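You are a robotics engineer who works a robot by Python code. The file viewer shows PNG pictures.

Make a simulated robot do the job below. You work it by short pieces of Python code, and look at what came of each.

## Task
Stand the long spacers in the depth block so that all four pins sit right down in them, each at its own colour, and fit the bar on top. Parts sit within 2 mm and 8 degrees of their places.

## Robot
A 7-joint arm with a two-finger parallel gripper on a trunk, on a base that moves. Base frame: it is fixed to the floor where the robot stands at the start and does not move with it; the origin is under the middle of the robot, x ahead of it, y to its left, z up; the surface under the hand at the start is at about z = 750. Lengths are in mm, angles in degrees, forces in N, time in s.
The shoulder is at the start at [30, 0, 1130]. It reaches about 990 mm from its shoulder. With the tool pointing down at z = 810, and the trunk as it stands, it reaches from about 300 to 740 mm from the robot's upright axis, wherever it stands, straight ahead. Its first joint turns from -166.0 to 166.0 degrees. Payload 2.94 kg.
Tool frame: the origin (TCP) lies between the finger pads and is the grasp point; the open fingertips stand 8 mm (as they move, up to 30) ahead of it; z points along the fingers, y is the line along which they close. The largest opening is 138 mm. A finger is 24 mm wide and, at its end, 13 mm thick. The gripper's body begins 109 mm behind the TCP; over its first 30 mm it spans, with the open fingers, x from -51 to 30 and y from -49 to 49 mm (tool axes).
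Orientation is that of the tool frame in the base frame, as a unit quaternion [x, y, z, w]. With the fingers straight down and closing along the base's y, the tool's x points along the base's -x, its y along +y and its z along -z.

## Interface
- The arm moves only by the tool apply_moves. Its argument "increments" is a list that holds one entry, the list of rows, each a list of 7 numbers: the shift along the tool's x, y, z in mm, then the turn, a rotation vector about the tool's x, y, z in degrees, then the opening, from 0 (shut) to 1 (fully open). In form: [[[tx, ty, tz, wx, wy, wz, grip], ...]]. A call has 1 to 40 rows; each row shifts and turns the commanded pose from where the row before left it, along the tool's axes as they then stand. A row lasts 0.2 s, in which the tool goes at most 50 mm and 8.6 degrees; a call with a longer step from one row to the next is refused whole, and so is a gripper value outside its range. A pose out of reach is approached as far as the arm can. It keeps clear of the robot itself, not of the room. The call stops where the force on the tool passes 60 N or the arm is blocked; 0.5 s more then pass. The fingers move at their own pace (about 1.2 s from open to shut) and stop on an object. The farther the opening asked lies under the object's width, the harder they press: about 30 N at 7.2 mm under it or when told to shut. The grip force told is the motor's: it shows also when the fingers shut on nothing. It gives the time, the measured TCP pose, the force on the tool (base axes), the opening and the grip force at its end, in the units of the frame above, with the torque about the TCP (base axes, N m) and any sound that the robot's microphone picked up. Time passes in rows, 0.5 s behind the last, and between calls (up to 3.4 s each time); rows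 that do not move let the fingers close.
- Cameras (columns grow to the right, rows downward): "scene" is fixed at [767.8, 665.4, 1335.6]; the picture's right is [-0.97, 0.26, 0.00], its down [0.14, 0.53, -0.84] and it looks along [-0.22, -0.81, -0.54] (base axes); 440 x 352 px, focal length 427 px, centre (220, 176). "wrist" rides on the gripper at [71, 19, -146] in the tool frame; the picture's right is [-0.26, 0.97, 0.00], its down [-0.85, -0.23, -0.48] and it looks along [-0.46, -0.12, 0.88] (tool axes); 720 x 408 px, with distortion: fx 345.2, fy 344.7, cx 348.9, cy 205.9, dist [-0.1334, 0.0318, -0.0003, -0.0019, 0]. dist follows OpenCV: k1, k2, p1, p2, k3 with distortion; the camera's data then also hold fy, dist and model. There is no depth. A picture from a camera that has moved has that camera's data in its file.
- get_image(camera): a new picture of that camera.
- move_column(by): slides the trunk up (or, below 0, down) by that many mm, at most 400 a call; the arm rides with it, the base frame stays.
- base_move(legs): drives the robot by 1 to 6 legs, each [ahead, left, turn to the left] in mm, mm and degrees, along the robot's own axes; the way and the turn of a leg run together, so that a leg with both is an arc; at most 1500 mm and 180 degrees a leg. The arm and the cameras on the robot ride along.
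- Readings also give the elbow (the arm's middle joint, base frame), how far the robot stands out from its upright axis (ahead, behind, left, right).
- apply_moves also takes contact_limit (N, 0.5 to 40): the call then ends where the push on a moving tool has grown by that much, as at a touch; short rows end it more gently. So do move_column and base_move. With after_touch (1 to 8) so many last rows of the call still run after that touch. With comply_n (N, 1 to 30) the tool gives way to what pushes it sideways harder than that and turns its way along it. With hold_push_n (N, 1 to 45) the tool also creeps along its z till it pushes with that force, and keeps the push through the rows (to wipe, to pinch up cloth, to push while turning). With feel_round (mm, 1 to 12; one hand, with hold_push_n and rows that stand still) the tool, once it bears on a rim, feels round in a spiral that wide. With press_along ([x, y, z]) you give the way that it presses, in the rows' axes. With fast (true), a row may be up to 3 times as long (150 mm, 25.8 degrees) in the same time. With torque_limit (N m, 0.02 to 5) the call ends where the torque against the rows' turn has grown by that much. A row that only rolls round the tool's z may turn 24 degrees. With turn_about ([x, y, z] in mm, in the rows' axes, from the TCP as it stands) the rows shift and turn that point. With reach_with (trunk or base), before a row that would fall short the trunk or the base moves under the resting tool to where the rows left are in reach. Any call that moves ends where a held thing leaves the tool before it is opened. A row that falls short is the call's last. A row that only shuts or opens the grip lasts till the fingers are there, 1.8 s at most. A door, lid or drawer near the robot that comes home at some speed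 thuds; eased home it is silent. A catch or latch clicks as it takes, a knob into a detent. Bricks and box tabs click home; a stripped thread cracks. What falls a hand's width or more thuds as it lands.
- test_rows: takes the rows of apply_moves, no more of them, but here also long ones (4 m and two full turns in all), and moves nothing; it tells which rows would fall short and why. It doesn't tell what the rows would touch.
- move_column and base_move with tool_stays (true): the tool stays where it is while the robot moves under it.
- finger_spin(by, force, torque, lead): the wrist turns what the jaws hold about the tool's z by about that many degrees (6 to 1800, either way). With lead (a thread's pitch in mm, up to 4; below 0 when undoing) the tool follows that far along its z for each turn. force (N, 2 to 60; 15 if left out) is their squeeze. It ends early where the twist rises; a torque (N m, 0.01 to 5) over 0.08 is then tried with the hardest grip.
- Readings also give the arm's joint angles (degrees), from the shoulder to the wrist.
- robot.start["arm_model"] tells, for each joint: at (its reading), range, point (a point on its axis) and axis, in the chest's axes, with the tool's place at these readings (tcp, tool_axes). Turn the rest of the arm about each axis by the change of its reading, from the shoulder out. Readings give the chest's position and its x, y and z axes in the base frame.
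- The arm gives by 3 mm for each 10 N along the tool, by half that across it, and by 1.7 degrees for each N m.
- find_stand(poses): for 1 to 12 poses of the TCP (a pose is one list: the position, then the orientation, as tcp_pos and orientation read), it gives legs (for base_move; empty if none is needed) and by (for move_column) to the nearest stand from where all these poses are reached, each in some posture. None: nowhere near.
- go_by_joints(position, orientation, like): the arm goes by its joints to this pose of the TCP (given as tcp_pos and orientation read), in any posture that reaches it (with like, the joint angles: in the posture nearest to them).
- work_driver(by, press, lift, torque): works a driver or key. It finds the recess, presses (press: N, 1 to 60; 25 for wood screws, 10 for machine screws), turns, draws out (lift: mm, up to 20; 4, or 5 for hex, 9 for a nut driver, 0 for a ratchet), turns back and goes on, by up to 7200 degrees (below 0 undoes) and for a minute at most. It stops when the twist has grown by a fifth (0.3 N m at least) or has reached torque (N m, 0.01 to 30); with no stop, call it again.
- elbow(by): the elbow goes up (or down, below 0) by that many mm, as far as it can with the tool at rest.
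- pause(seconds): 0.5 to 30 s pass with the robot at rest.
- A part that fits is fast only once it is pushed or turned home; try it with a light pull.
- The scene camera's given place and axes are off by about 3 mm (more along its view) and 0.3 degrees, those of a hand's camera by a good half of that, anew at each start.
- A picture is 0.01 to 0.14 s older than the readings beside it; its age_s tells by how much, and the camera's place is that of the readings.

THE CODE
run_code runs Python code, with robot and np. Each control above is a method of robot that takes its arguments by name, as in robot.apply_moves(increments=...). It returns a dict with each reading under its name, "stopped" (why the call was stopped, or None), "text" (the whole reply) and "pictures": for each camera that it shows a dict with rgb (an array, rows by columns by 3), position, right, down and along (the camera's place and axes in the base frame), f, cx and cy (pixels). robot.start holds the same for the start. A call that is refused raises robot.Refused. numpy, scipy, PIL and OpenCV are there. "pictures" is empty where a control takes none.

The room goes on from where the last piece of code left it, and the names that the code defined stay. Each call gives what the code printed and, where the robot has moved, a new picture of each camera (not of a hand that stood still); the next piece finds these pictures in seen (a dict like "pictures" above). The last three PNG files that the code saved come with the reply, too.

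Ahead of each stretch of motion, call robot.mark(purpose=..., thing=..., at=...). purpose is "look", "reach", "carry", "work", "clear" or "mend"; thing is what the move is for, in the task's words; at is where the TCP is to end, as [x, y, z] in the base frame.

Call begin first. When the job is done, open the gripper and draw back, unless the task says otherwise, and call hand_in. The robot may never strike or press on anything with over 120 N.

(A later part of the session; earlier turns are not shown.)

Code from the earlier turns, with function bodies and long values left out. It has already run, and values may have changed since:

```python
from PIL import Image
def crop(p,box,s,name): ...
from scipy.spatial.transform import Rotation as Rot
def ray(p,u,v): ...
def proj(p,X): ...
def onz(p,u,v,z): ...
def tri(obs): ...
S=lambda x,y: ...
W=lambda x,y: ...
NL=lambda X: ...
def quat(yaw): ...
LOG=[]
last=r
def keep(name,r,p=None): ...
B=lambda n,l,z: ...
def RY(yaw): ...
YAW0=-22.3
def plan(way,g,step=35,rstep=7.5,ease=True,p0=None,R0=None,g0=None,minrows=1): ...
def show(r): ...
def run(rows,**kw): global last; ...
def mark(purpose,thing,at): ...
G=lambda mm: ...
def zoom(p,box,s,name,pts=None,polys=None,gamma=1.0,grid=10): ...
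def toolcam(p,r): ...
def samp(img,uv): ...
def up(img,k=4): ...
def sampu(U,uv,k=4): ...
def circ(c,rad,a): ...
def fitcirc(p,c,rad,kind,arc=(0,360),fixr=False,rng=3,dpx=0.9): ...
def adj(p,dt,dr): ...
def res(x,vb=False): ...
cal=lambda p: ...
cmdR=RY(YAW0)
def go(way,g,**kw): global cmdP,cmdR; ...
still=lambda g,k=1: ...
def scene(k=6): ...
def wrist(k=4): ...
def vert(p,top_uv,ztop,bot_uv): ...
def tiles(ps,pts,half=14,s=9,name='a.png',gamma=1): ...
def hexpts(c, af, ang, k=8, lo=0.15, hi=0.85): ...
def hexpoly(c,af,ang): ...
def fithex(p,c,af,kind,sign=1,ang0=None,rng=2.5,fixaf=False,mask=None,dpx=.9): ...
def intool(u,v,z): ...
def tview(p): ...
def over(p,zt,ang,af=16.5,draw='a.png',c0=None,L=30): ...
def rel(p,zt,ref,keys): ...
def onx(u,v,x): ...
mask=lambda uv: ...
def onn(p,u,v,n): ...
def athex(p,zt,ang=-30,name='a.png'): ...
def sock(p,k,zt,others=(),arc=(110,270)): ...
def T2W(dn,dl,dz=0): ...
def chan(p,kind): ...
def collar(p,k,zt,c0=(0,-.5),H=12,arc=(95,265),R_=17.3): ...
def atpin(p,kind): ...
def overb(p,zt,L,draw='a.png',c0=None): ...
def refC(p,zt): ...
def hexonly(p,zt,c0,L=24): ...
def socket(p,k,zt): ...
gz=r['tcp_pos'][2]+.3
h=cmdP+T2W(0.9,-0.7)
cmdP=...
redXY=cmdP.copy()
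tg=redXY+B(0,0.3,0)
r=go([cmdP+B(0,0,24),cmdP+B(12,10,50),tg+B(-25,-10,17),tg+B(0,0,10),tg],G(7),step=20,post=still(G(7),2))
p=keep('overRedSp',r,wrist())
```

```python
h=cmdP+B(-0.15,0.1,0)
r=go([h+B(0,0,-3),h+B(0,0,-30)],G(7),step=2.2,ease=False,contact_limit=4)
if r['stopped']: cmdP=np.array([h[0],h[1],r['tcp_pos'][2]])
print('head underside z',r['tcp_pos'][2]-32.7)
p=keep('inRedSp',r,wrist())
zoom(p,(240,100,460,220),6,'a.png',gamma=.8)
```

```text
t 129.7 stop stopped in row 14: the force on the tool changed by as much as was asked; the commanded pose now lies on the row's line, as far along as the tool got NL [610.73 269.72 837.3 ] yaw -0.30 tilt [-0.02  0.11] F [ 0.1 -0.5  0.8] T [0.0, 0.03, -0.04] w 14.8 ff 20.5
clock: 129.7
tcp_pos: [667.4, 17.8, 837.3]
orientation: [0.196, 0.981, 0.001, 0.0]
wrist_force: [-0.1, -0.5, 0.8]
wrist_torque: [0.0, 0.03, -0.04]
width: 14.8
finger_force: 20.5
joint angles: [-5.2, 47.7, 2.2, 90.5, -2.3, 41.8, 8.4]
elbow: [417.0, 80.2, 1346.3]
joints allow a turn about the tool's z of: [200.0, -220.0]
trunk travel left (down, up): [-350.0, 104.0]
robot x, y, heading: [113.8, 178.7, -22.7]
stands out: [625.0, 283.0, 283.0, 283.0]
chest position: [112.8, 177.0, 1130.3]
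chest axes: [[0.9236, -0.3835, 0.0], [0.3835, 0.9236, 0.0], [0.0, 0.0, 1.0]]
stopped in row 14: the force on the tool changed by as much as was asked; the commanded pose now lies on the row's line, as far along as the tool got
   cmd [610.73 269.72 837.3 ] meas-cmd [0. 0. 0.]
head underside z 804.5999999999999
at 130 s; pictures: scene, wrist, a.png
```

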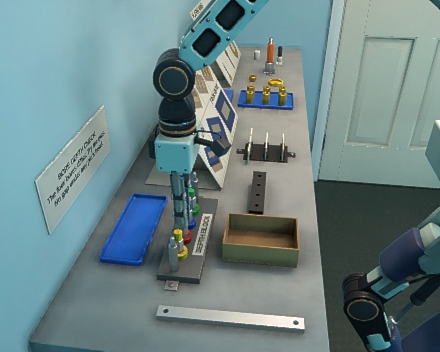

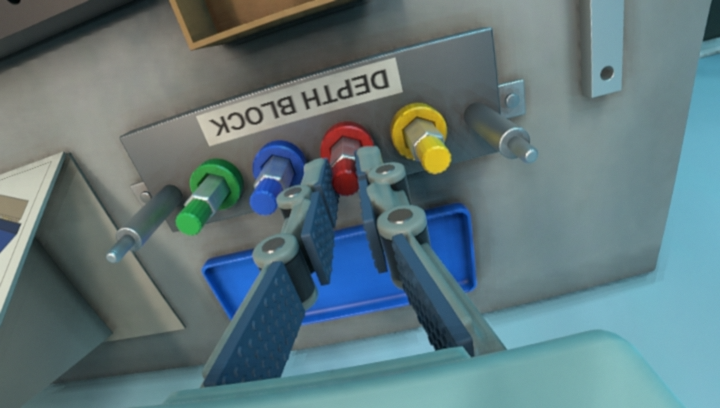

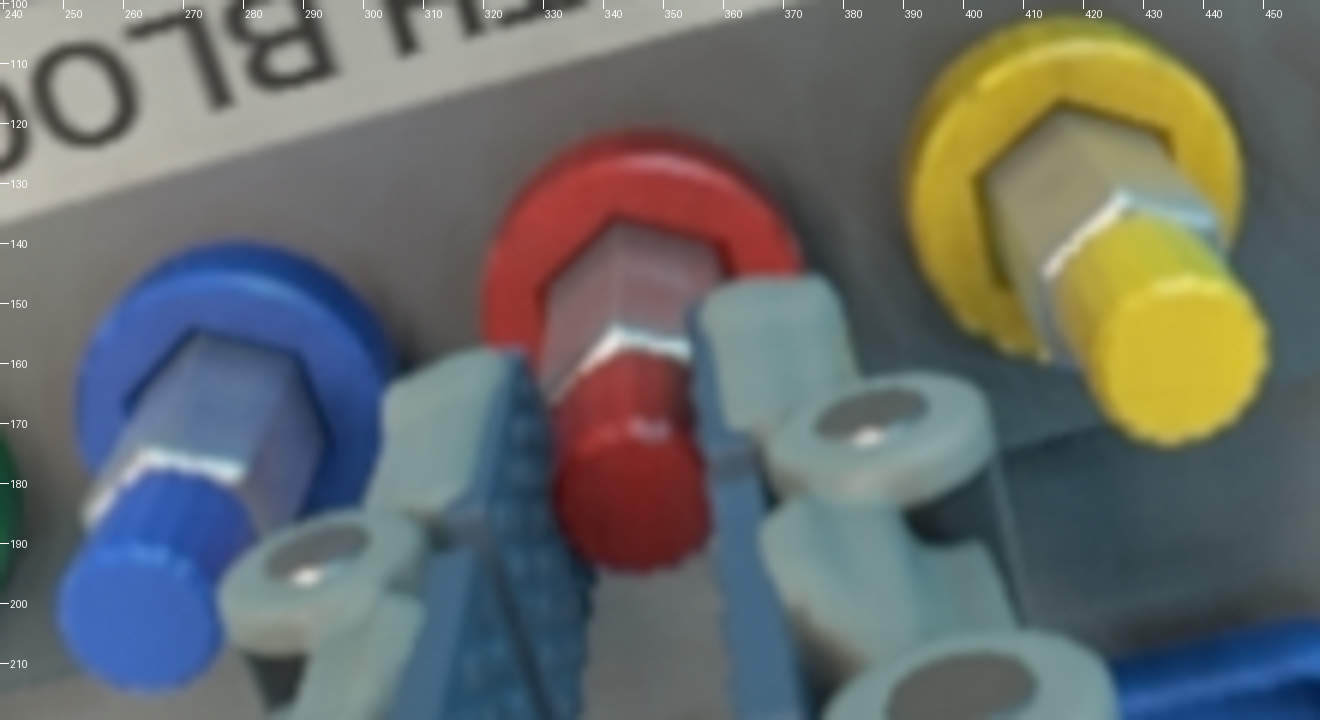

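```python
V={a[0]:a for a in LOG}
ob=[];ob2=[]
for nm in ('above_red','lift_red','overBlue','inBlue','overGreenSp','inGreenSp','overYellow','inYellow','relYellow','overRed','inRed','overRedSp','inRedSp','base'):
    q=cal(V[nm][1])
    for X,o_ in ((B(606,447,760),ob),(B(390,441,760),ob2)):
        u,v=proj(q,X)
        if 8<u<712 and 8<v<330 and (X-q['position'])@q['along']>0 and np.linalg.norm([u-349,v-206])<400:
            c,rr,s_=fitcirc(q,X,4.3,'-lum',rng=5)
            print(nm,(round(u),round(v)),NL(c),round(rr,2),round(s_,1))
            if s_>6: o_.append((q,*proj(q,c)))
X,e=tri(ob);print(NL(X),e)
W_=Image.new('RGB',(1400,900))
W_.paste(zoom(V['inRed'][1],(580,20,670,120),7,None),(0,0));W_.paste(zoom(V['overYellow'][1],(430,200,530,290),7,None),(660,0));W_.save('a.png')
zoom(V['relYellow'][1],(0,0,720,408),2,'b.png',grid=0)
zoom(scene(),(145,290,320,345),8,'c.png')
```

```text
above_red (679, 190) [607.38 445.59 760.  ] 4.29 8.5
lift_red (680, 200) [607.67 447.01 760.  ] 4.28 8.5
overBlue (672, 60) [606.39 447.91 760.  ] 4.57 8.8
inBlue (703, 63) [605.68 445.45 760.  ] 4.56 9.1
overGreenSp (691, 45) [607.19 448.5  760.  ] 4.51 8.8
overYellow (468, 251) [606.34 449.12 760.  ] 4.47 7.8
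inYellow (475, 267) [606.32 447.84 760.  ] 4.48 7.7
relYellow (453, 226) [606.68 447.64 760.  ] 4.43 7.8
relYellow (660, 50) [388.74 442.96 760.  ] 4.66 10.5
overRed (608, 75) [606.6  446.05 760.  ] 4.57 8.6
inRed (632, 75) [607.49 444.59 760.  ] 4.6 8.5
overRedSp (585, 67) [606.53 446.72 760.  ] 4.56 8.7
inRedSp (607, 72) [606.54 446.45 760.  ] 4.58 8.6
base (601, 125) [605.78 445.5  760.  ] 3.99 8.6
[605.95 445.06 762.07] [1.17, 0.18, 0.77, 1.36, 1.1, 1.83, 0.71, 0.96, 0.4, 2.01, 0.28, 0.06, 1.18]
at 130 s; pictures: a.png, b.png, c.png
```

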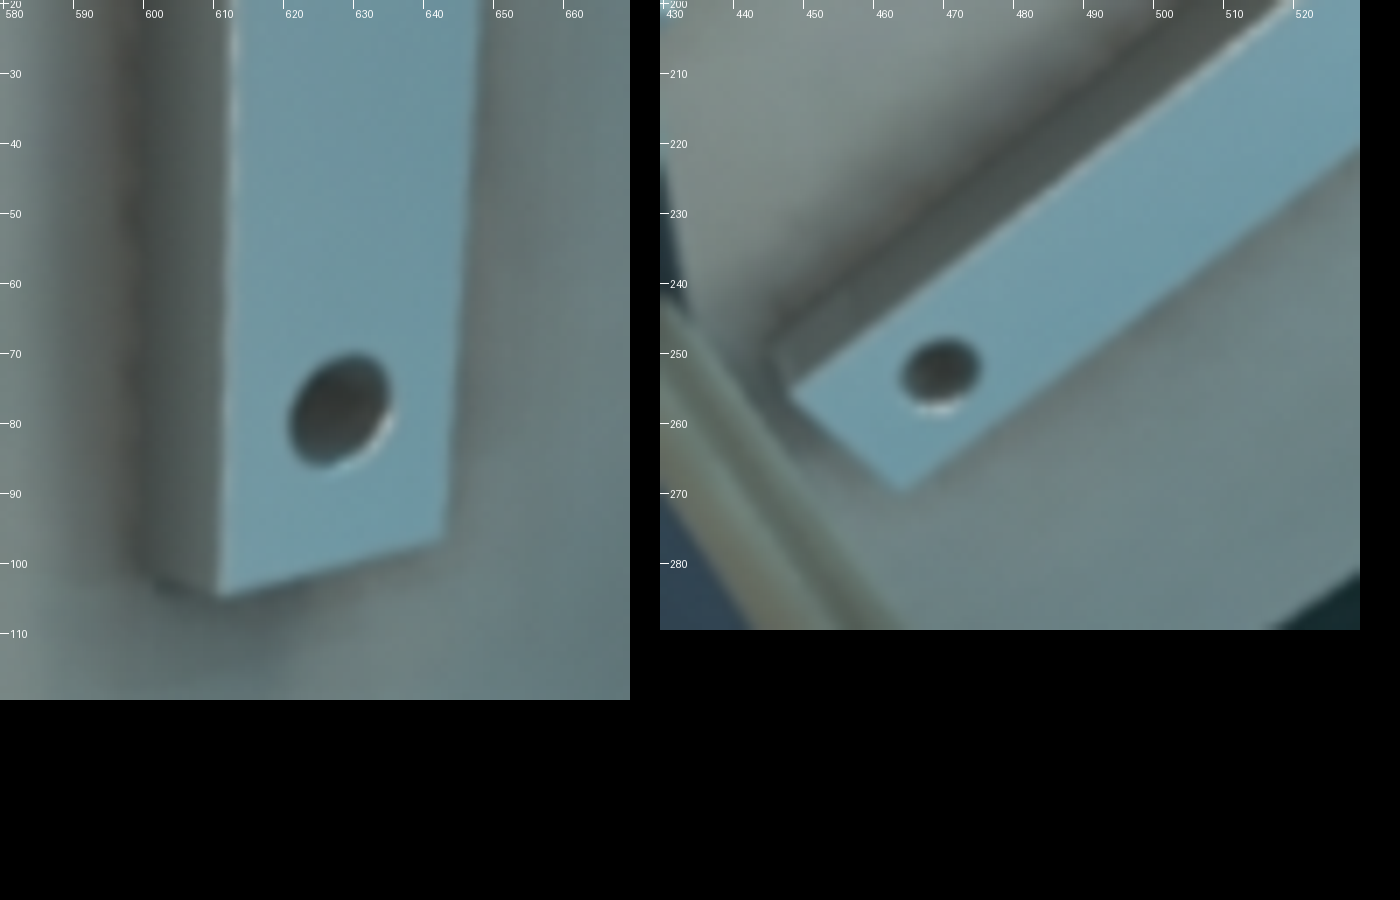

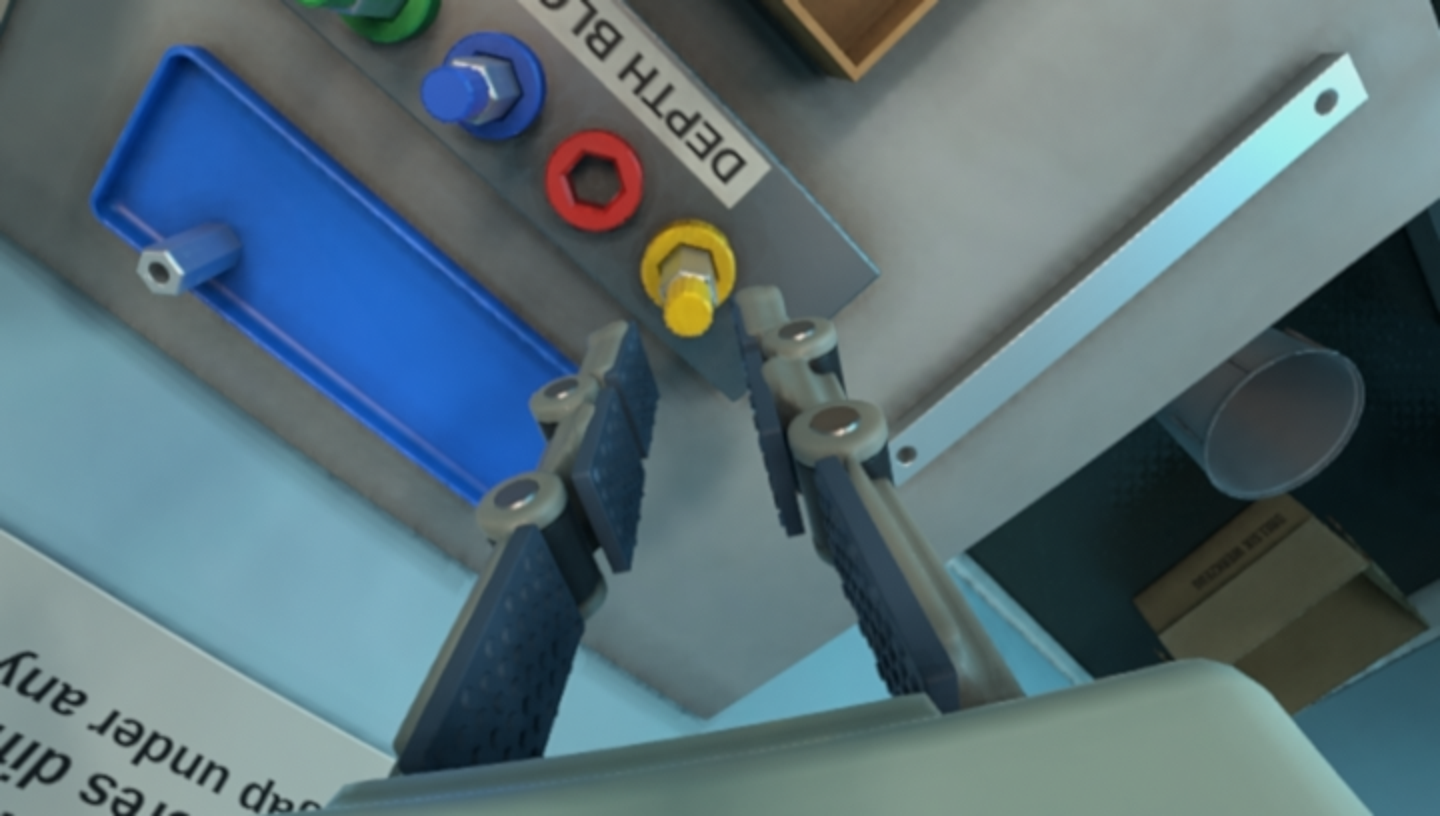

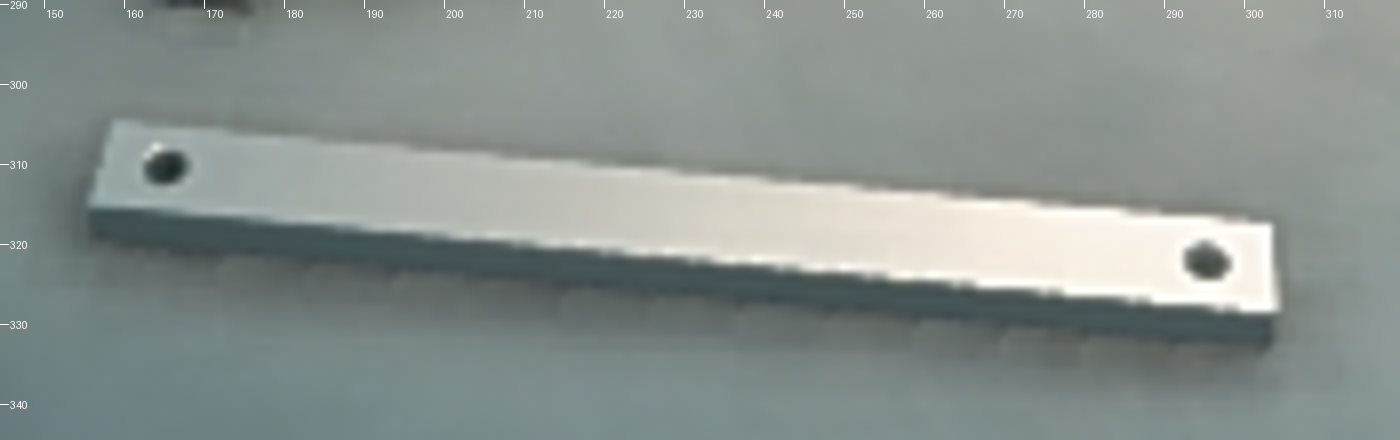

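```python
q=cal(V['inRed'][1])
for z in (760,762):
    a,b=onz(q,610.3,105,z),onz(q,643,96.7,z); print(z,NL(a),NL(b),np.linalg.norm(a-b),vert(q,(610.3,105),z,(599.5,102)))
    for nm in ('inRed','overRed','overRedSp'): pass
    qq=cal(V['relYellow'][1]); h1,_,_=fitcirc(qq,B(606,446,z),4.5,'-lum',rng=4);h2,_,_=fitcirc(qq,B(390,442,z),4.5,'-lum',rng=4)
    print(NL(h1),NL(h2),np.linalg.norm(h1-h2),np.degrees(np.arctan2(*NL(h1-h2)[[1,0]])))
s=scene(); a,b=onz(s,165.2,310.2,758),onz(s,295.3,322,758); print(NL(a),NL(b),np.degrees(np.arctan2(*NL(a-b)[[1,0]])))
# posts in the current picture
p=cal(V['inRedSp'][1])
W_=Image.new('RGB',(1400,700))
A_=np.linspace(0,6.29,40)
P1,P2=B(610.4,136.6,841.6),B(611.3,352.6,841.6)
W_.paste(zoom(p,(90,200,170,280),8,None,polys=[proj(p,circ(P1,2.5,A_)),proj(p,circ(P1-[0,0,18],7.5,A_))]),(0,0));W_.paste(zoom(p,(480,105,560,185),8,None,polys=[proj(p,circ(P2,2.5,A_)),proj(p,circ(P2-[0,0,18],7.5,A_))]),(660,0));W_.save('a.png')
for yaw in (90,-90):
    print(yaw,robot.test_rows(increments=[plan([(B(498,444,850),RY(YAW0)),(B(611,245,890),RY(YAW0+yaw)),(B(611,245,850),RY(YAW0+yaw))],G(10),step=45)])['text'])
```

```text
760 [621.81 433.74 760.  ] [621.49 455.92 760.  ] 22.182188304774787 (array([621.81, 433.74, 760.  ]), np.float64(749.5000000000135), np.float64(0.7583096265734904))
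[606.68 447.64 760.  ] [388.74 442.96 760.  ] 217.9909409932628 1.2302212046316259
762 [621.02 432.29 762.  ] [620.7  454.24 762.  ] 21.96097462075013 (array([621.02, 432.29, 762.  ]), np.float64(751.6000000000136), np.float64(0.7581199507535047))
[606.29 446.24 762.  ] [390.01 441.59 762.  ] 216.3333877169771 1.2303150258686482
[610.18 444.25 758.  ] [394.45 440.42 758.  ] 1.0152505222469461
90 every row is in reach
-90 every row is in reach
at 130 s; pictures: scene, wrist, a.png
```

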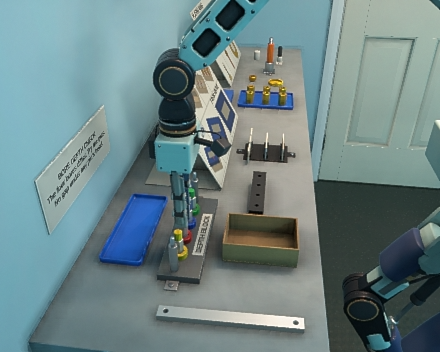

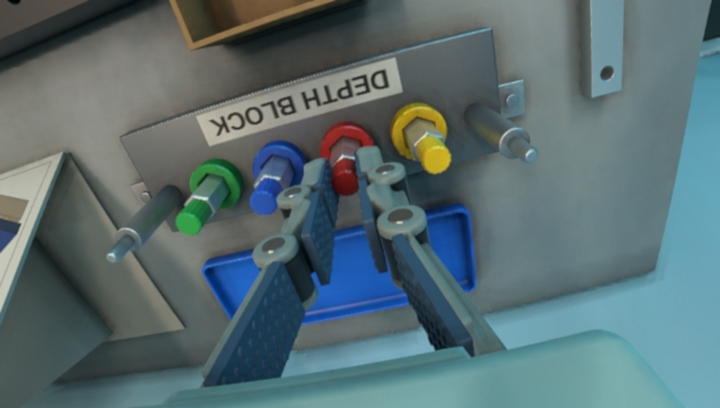

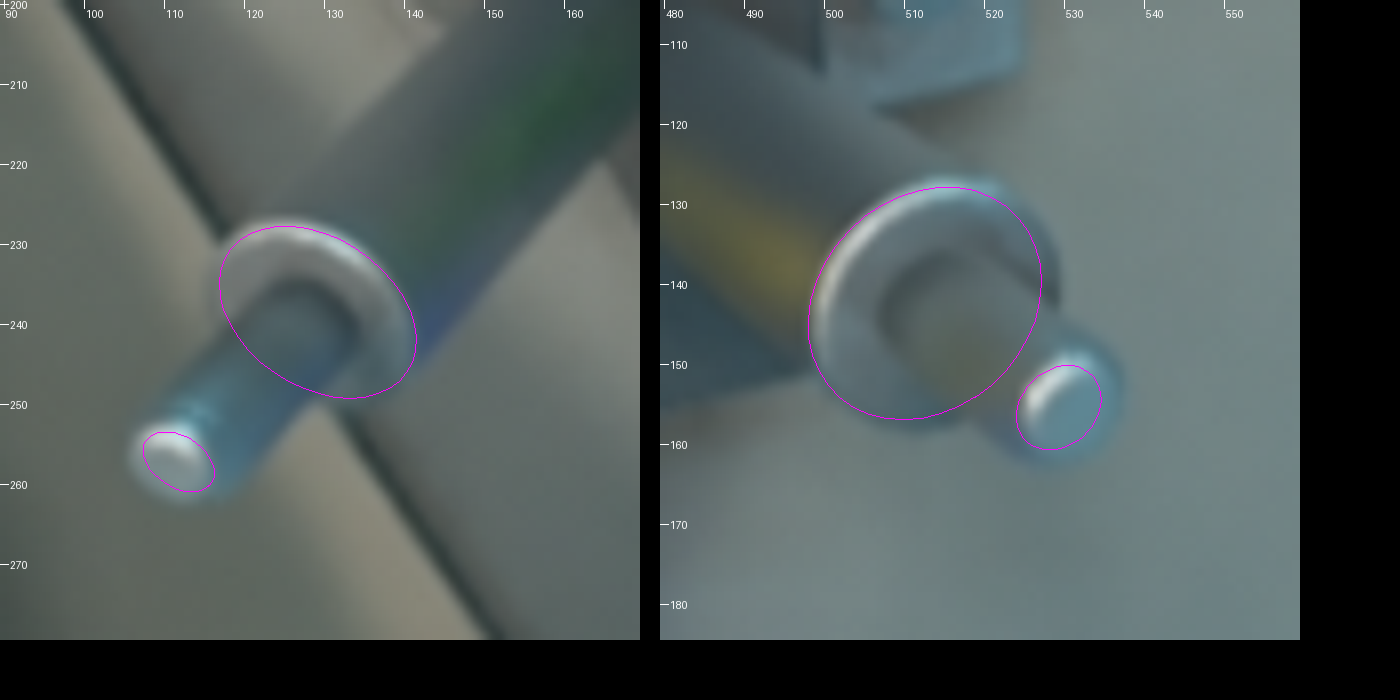

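```python
mark('clear','red pin',cmdP+B(0,0,40))
r=go([cmdP+B(0,0,40)],G(22),step=16,pre=still(G(22)))
keep('relRedPin',r,wrist())
RBar=RY(YAW0+1.2); tg=B(499.3,443.0,790)
mark('reach','bar',tg+B(0,0,-7))
r=go([cmdP+B(-25,22,6),(tg+B(10,-30,62),RBar),(tg+B(0,0,35),RBar),(tg,RBar)],G(42),step=26,post=still(G(42),1))
p=keep('atBar',r,wrist())
zoom(p,(220,0,500,360),3.5,'a.png')
zoom(V['inRedSp'][1],(0,0,10,10),1,None)
zoom(LOG[-2][1],(110,60,540,260),3.3,'b.png')
```

```text
t 131.3 stop None NL [610.39 268.17 878.8 ] yaw -0.30 tilt [-0.02  0.11] F [-0.11 -0.26  0.1 ] T [0.01, -0.02, -0.01] w 21.9 ff 0.1
   cmd [612.04 267.09 877.3 ] meas-cmd [-1.65  1.08  1.5 ]
t 134.0 stop None NL [497.53 444.   790.3 ] yaw 1.57 tilt [0.18 0.27] F [ 0.93 -0.16  3.6 ] T [-0.08, -0.02, -0.01] w 42.4 ff 0.1
   cmd [499.3 443.  790. ] meas-cmd [-1.77  1.    0.3 ]
at 134 s; pictures: scene, wrist, a.png, b.png
```

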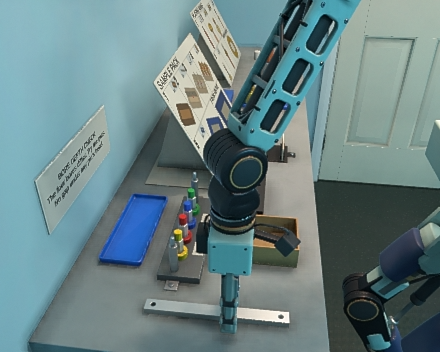

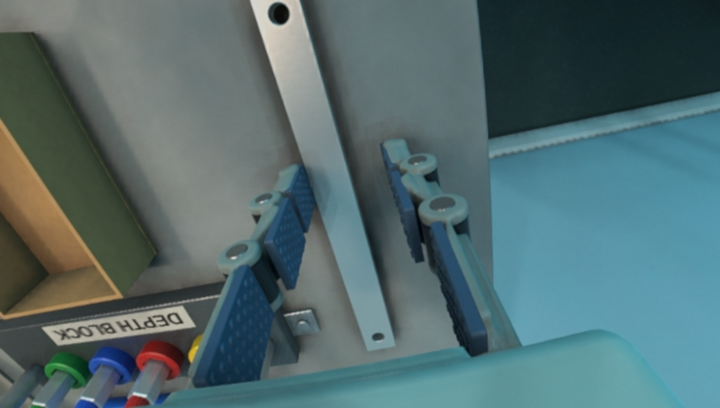

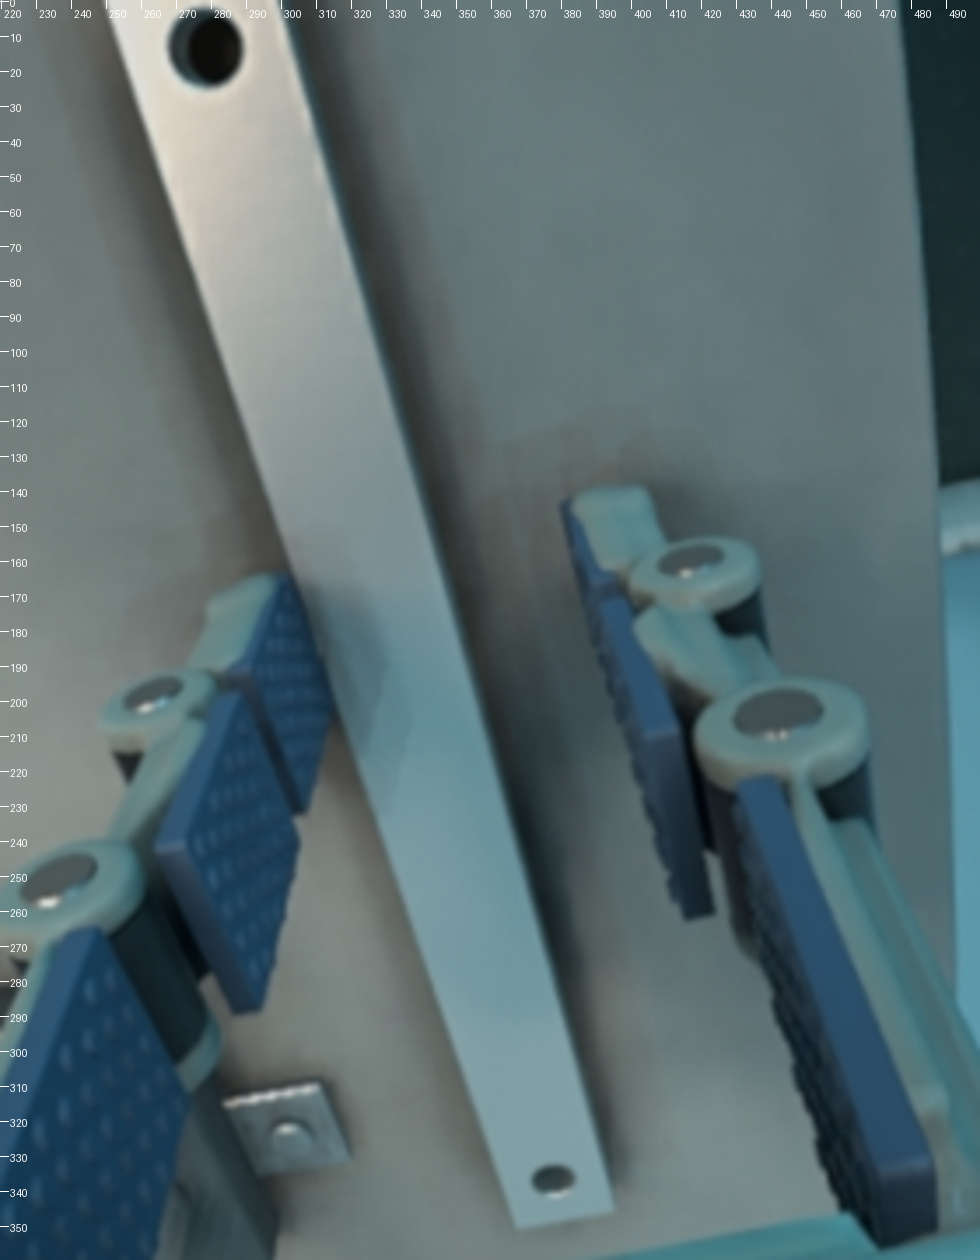

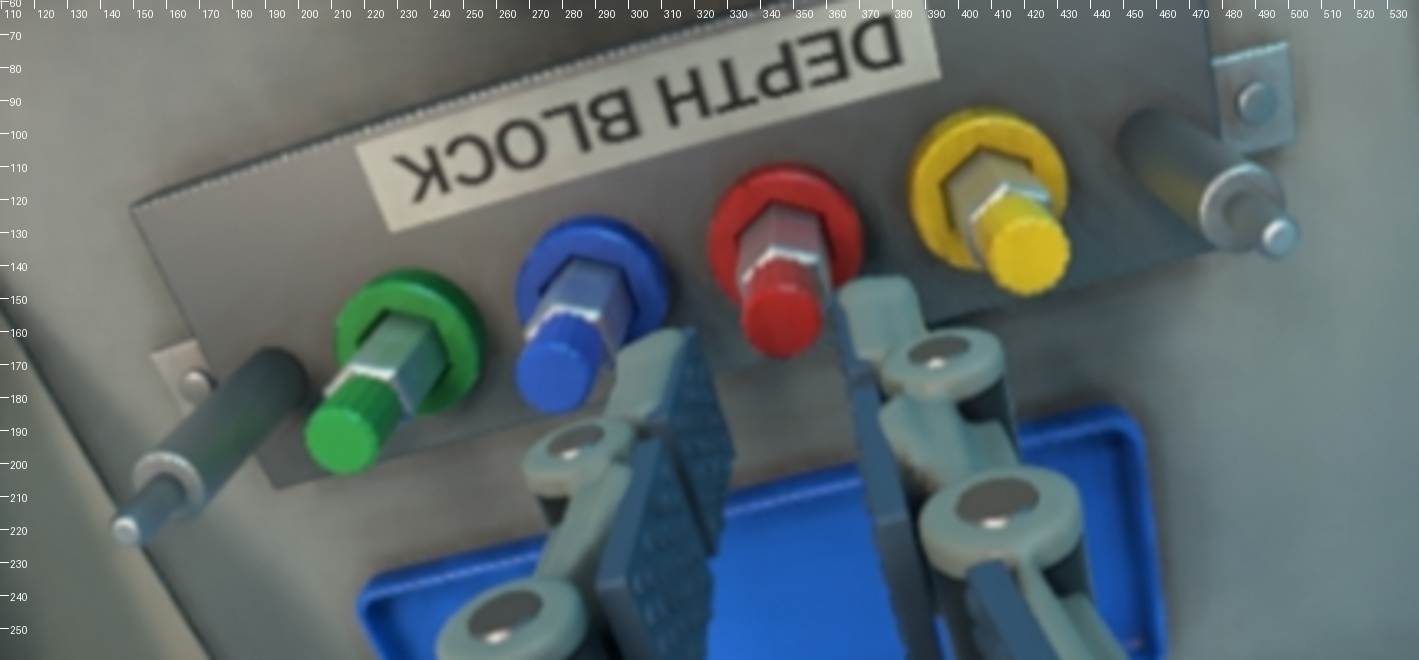

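```python
print(last['text'])
V={a[0]:a for a in LOG}
q=cal(V['relRedPin'][1]); print('at release',NL(fitcirc(q,B(606,446,761),4.5,'-lum',rng=5)[0]),fitcirc(q,B(606,446,761),4.5,'-lum',rng=5)[1:])
q=tview(p)
for zt in (28.3,29.3,30.3):
    h1,r1,_=fitcirc(q,onz(q,279,13,-zt),4.6,'-lum',rng=2); h2,r2,_=fitcirc(q,onz(q,377.7,336.7,-zt),4.6,'-lum',rng=2)
    print(zt,NL(h1),NL(h2),round(r1,2),round(r2,2),np.linalg.norm(h1-h2),'centre',NL((h1+h2)/2),'ang',np.degrees(np.arctan2(*NL(h2-h1)[[1,0]])))
s=scene(); a,b=onz(s,153.5,305,758),onz(s,281.5,317,758); print(NL(a),NL(b))
zoom(s,(135,270,320,345),7.5,'a.png')
zoom(V['relRedPin'][1],(0,0,720,408),2,'b.png',grid=0)
```

```text
clock: 134.0
tcp_pos: [628.8, 222.0, 790.3]
orientation: [0.18, 0.984, 0.002, 0.002]
wrist_force: [0.8, -0.5, 3.6]
wrist_torque: [-0.08, -0.02, -0.01]
width: 42.4
finger_force: 0.1
joint angles: [-27.7, 47.5, 1.9, 102.7, -2.6, 29.7, 29.4]
elbow: [427.7, 187.3, 1346.1]
joints allow a turn about the tool's z of: [190.0, -250.0]
trunk travel left (down, up): [-350.0, 104.0]
robot x, y, heading: [113.8, 178.7, -22.8]
stands out: [513.0, 283.0, 290.0, 283.0]
chest position: [112.5, 177.0, 1130.4]
chest axes: [[0.9235, -0.3835, 0.0003], [0.3835, 0.9235, 0.0002], [-0.0003, -0.0001, 1.0]]
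at release [606.58 446.61 761.  ] (np.float64(4.536992349088106), np.float64(8.821426391601562))
28.3 [-84.58  -8.39 -28.3 ] [130.84 -12.5  -28.3 ] 4.84 4.36 215.4636714056454 centre [ 23.13 -10.44 -28.3 ] ang -1.0918569742473483
29.3 [-84.66  -8.56 -29.3 ] [132.01 -12.69 -29.3 ] 4.86 4.39 216.7089847799994 centre [ 23.67 -10.62 -29.3 ] ang -1.0925232593552618
30.3 [-84.75  -8.73 -30.3 ] [133.17 -12.88 -30.3 ] 4.89 4.41 217.9565317517531 centre [ 24.21 -10.8  -30.3 ] ang -1.0916257997857555
[632.43 436.1  758.  ] [416.82 433.3  758.  ]
at 134 s; pictures: a.png, b.png
```

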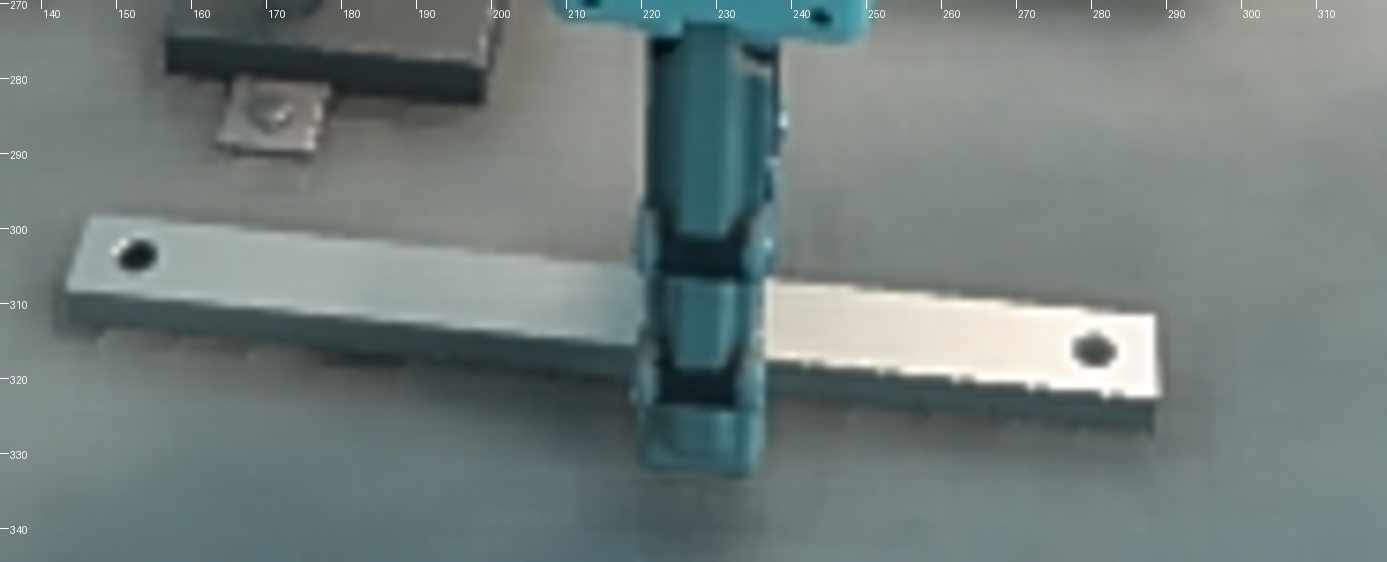

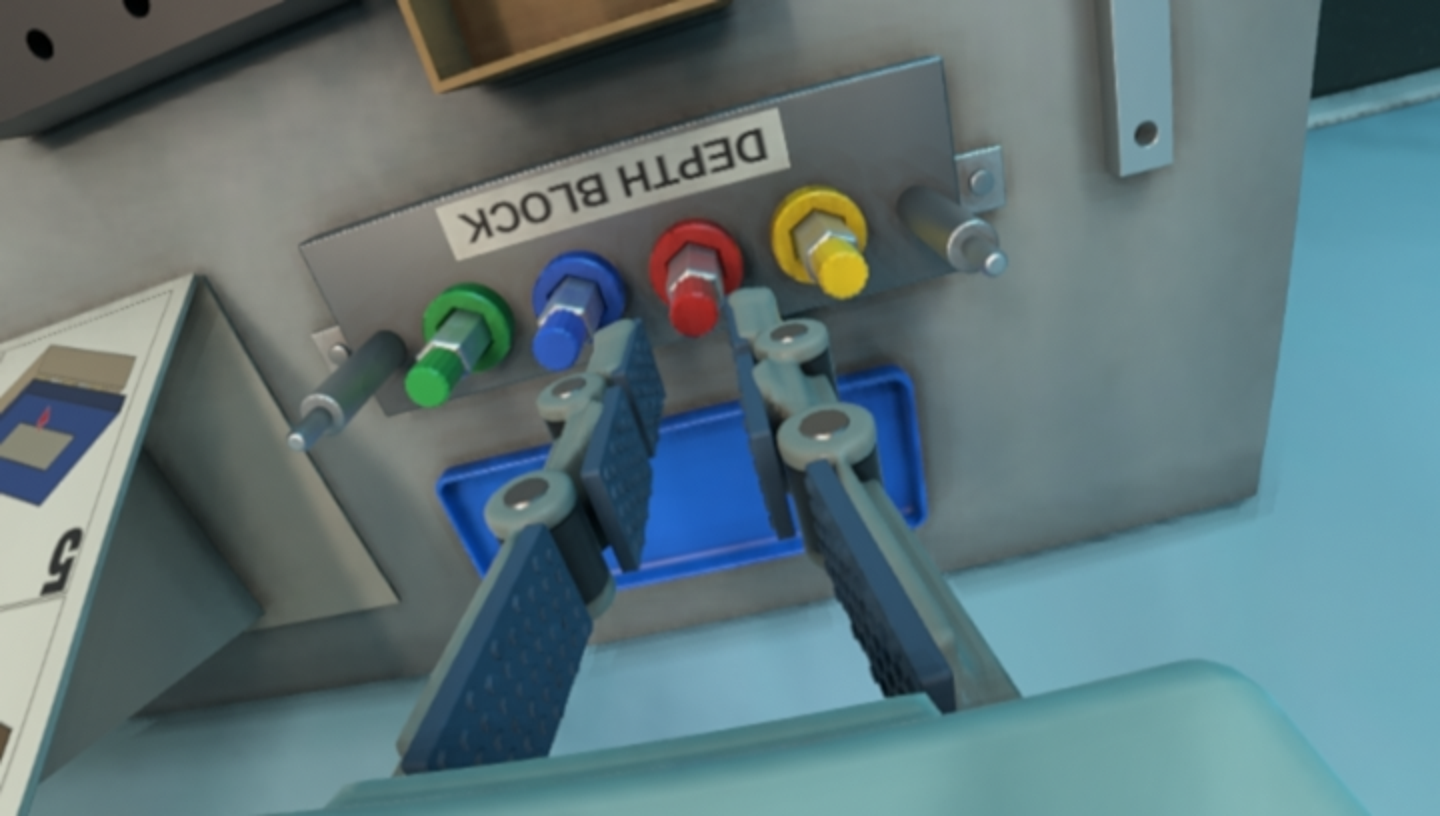

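```python
RBar=RY(YAW0+0.1)
tg=cmdP+T2W(0,-9.6); tg[2]=784.5
mark('mend','bar (it had shifted: centre the fingers on it)',tg)
up_=cmdP+B(0,0,4)
r=go([up_,(np.array([tg[0],tg[1],up_[2]]),RBar),(tg,RBar)],G(42),step=4,contact_limit=8)
p=keep('atBar2',r,wrist())
def holes(p,zt,uv1=None,uv2=None,c0=None):
    q=tview(p)
    c1=B(-84.6,-.5,-zt) if c0 is None else c0[0]; c2=B(131.4,-.5,-zt) if c0 is None else c0[1]
    h1,r1,s1=fitcirc(q,c1,4.7,'-lum',rng=3); h2,r2,s2=fitcirc(q,c2,4.5,'-lum',rng=3)
    print(zt,NL(h1),NL(h2),round(r1,2),round(r2,2),round(s1,1),round(s2,1),'dist %.1f'%np.linalg.norm(h1-h2),'ang %.2f'%np.degrees(np.arctan2(*NL(h2-h1)[[1,0]])),'px',proj(q,h1),proj(q,h2))
    return h1,h2
for zt in (22,23,24): holes(p,zt)
```

```text
t 136.1 stop stopped in row 8: the force on the tool changed by as much as was asked; the commanded pose now lies on the row's line, as far along as the tool got NL [499.01 433.8  791.4 ] yaw 0.51 tilt [0.11 0.02] F [ 0.38 -0.93  2.7 ] T [-0.06, -0.02, 0.0] w 42.4 ff 0.0
clock: 136.1
tcp_pos: [626.3, 212.0, 791.4]
orientation: [0.189, 0.982, 0.0, 0.001]
wrist_force: [0.0, -1.0, 2.7]
wrist_torque: [-0.06, -0.02, 0.0]
width: 42.4
finger_force: 0.0
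joint angles: [-27.0, 46.9, 1.5, 103.6, -2.4, 29.4, 29.6]
elbow: [426.2, 186.4, 1352.6]
joints allow a turn about the tool's z of: [190.0, -250.0]
trunk travel left (down, up): [-350.0, 103.0]
robot x, y, heading: [113.8, 178.7, -22.7]
stands out: [513.0, 283.0, 283.0, 283.0]
chest position: [112.7, 177.0, 1130.2]
chest axes: [[0.9236, -0.3835, 0.0001], [0.3835, 0.9236, 0.0001], [-0.0001, 0.0, 1.0]]
stopped in row 8: the force on the tool changed by as much as was asked; the commanded pose now lies on the row's line, as far along as the tool got
   cmd [499.01 433.8  791.4 ] meas-cmd [0. 0. 0.]
22 [-79.94  -1.63 -22.  ] [134.51  -0.07 -22.  ] 3.81 3.94 3.6 3.8 dist 214.5 ang 0.42 px [293.51  18.94] [395.9  343.22]
23 [-80.07  -2.58 -23.  ] [126.75  -1.39 -23.  ] 4.09 2.16 3.5 4.7 dist 206.8 ang 0.33 px [291.72  19.33] [391.88 335.6 ]
24 [-80.24  -2.55 -24.  ] [132.59  -2.22 -24.  ] 4.14 1.48 3.4 5.0 dist 212.8 ang 0.09 px [292.01  18.93] [392.2 339.9]
at 136 s; pictures: scene, wrist
```

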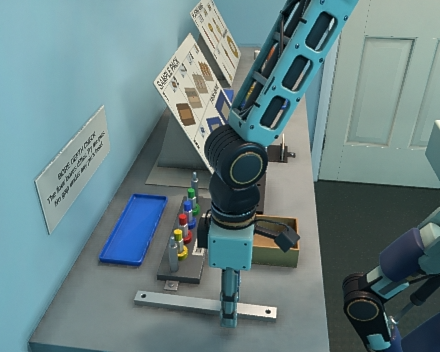

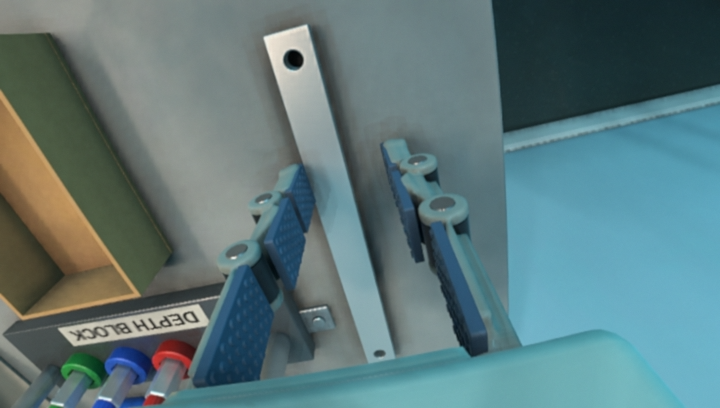

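```python
q=tview(p); zt=28.7
h1,h2=holes(p,zt,c0=(onz(q,293,59,-zt),onz(q,379.5,353,-zt)))
cmdP=np.array([tg[0],tg[1],790.3])
lc=np.interp(22,[NL(h1)[0],NL(h2)[0]],[NL(h1)[1],NL(h2)[1]]); ang=np.degrees(np.arctan2(*NL(h2-h1)[[1,0]]))
tg=cmdP+T2W(NL(h1)[0]+85,lc+.5); tg[2]=797
print(NL(tg),ang)
RBar=RY(YAW0+0.1+ang)
mark('mend','bar (it shifted again: follow it with wider fingers)',tg)
r=go([cmdP+B(0,0,6),(tg,RBar)],G(66),step=9,post=still(G(66),4))
p=keep('atBar3',r,wrist())
q=tview(p)
```

```text
28.7 [-63.31  -8.61 -28.7 ] [150.5  -15.58 -28.7 ] 4.76 4.36 11.3 7.8 dist 213.9 ang -1.87 px [292.88  59.56] [379.11 353.1 ]
[521.21 422.55 797.  ] -1.8662142183939796
t 138.0 stop None NL [520.   424.79 796.7 ] yaw -1.35 tilt [0.11 0.02] F [ 0.33  0.24 -0.9 ] T [0.05, 0.01, 0.0] w 65.9 ff 0.0
   cmd [521.21 422.55 797.  ] meas-cmd [-1.21  2.24 -0.3 ]
at 138 s; pictures: scene, wrist
```

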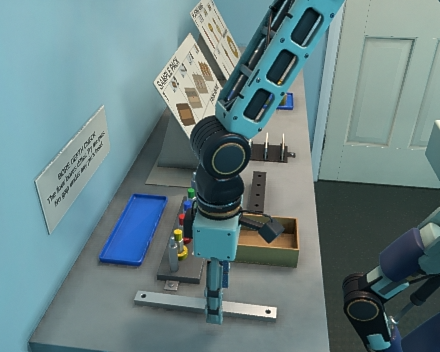

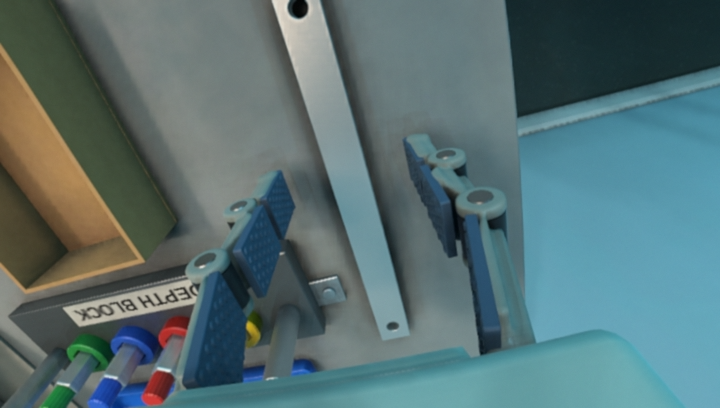

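```python
zt=28.7+5.8
h1,h2=holes(p,zt,c0=(onz(q,298,7,-zt),onz(q,392.5,326,-zt)))
lc=np.interp(0,[NL(h1)[0],NL(h2)[0]],[NL(h1)[1],NL(h2)[1]]); ang=np.degrees(np.arctan2(*NL(h2-h1)[[1,0]])); print(lc,ang)
assert abs(lc)<3 and abs(ang)<1.5
tg=cmdP+T2W(NL(h1)[0]+84,lc+.5); tg[2]=784.5
RBar=Rot.from_euler('z',ang,degrees=True)*cmdR
mark('reach','bar',tg)
r=go([(tg,RBar)],G(44),step=4,contact_limit=8)
p=keep('atBar4',r,wrist())
h1,h2=holes(p,22.3)
```

```text
34.5 [-85.05   0.11 -34.5 ] [129.46  -0.48 -34.5 ] 4.85 4.44 9.4 7.9 dist 214.5 ang -0.16 px [297.47   7.14] [392.24 325.62]
-0.12159073762913336 -0.15748392662922164
t 139.2 stop None NL [519.35 425.06 785.8 ] yaw -1.35 tilt [0.11 0.02] F [-0.15  0.37 -0.1 ] T [-0.02, 0.01, 0.01] w 44.2 ff 0.0
   cmd [520.17 422.96 784.5 ] meas-cmd [-0.82  2.1   1.3 ]
22.3 [-84.35  -0.53 -22.3 ] [129.7   -1.09 -22.3 ] 4.84 4.45 9.2 7.9 dist 214.1 ang -0.15 px [292.78   7.88] [393.19 338.93]
at 139 s; pictures: scene, wrist
```

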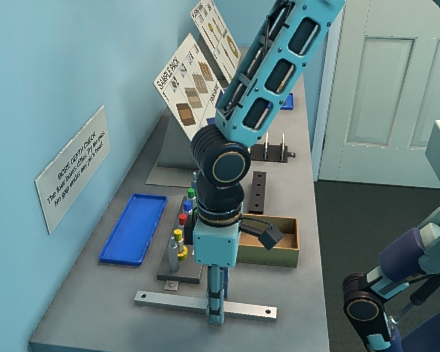

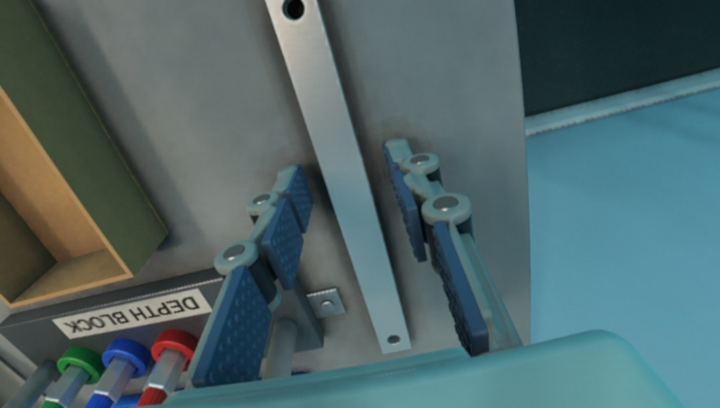

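```python
r=go([cmdP+T2W(-1.5,0,-1.7)],G(30),post=still(G(8)))
p=keep('gripBar',r,wrist())
hg=holes(p,21.8)
assert 19<r['width']<25
mark('carry','bar (onto the two posts)',B(611,245,856))
r=go([cmdP+B(0,0,45)],G(8),step=14)
p=keep('liftBar',r,wrist())
h1,h2=holes(p,21.8)
```

```text
t 140.1 stop None NL [517.56 423.89 782.3 ] yaw -1.94 tilt [0.21 0.15] F [-0.05 -0.13 -0.8 ] T [0.02, -0.01, 0.03] w 22.3 ff 29.3
   cmd [518.67 423.01 782.8 ] meas-cmd [-1.12  0.89 -0.5 ]
21.8 [-82.51  -0.21 -21.8 ] [133.24  -0.05 -21.8 ] 4.79 4.4 11.1 7.8 dist 215.7 ang 0.04 px [294.67  11.95] [395.62 342.32]
t 141.6 stop None NL [515.97 423.03 826.7 ] yaw -1.94 tilt [-0.13  0.09] F [ 0.73 -0.46 -1.4 ] T [0.0, 0.03, -0.01] w 22.3 ff 29.9
   cmd [518.67 423.01 827.8 ] meas-cmd [-2.7   0.02 -1.1 ]
21.8 [-82.52  -0.12 -21.8 ] [133.22  -0.09 -21.8 ] 4.96 4.41 9.4 7.7 dist 215.7 ang 0.01 px [294.83  11.85] [395.57 342.32]
at 142 s; pictures: scene, wrist
```

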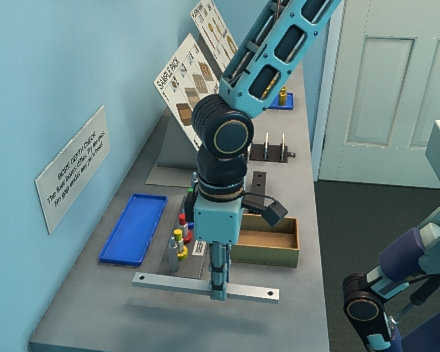

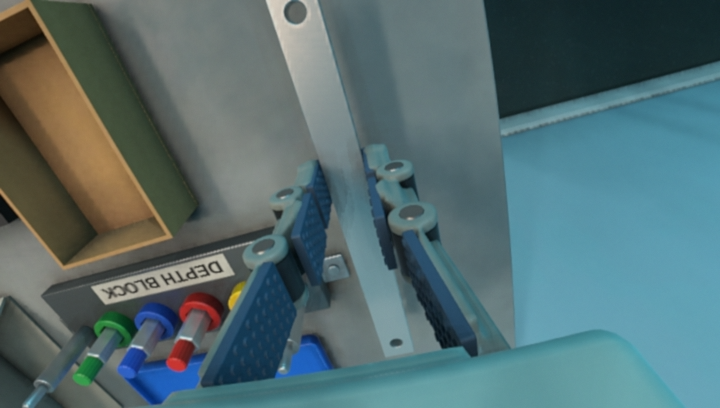

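```python
H1,H2=NL(h1),NL(h2)
RF=RY(YAW0-90.45); tg=B(612.2,269.6,882)
r=go([cmdP+B(2,-3,40),(cmdP+B(12,-22,68),RY(YAW0-14)),(B(572,335,902),RY(YAW0-52)),(tg+B(-4,6,14),RY(YAW0-87)),(tg+B(0,0,7),RF),(tg,RF)],G(8),step=22,rstep=7,post=still(G(8),2))
p=keep('overPosts',r,wrist())
h1,h2=holes(p,21.9,c0=(h1,h2))
zoom(p,(230,0,370,130),7,'a.png',gamma=.8)
zoom(p,(340,270,450,370),8,'b.png',gamma=.8)
s=scene(); zoom(s,(140,140,230,280),7,'c.png',gamma=.8)
```

```text
t 145.5 stop None NL [612.17 270.42 882.9 ] yaw -89.97 tilt [0.32 0.06] F [-0.15 -0.17 -1.3 ] T [0.04, -0.03, 0.01] w 22.3 ff 29.9
   cmd [612.2 269.6 882. ] meas-cmd [-0.03  0.82  0.9 ]
21.9 [-82.39  -0.22 -21.8 ] [133.36  -0.24 -21.8 ] 4.82 4.4 9.3 9.4 dist 215.7 ang -0.00 px [294.72  12.24] [395.4  342.48]
at 146 s; pictures: scene, wrist, a.png, b.png, c.png
```

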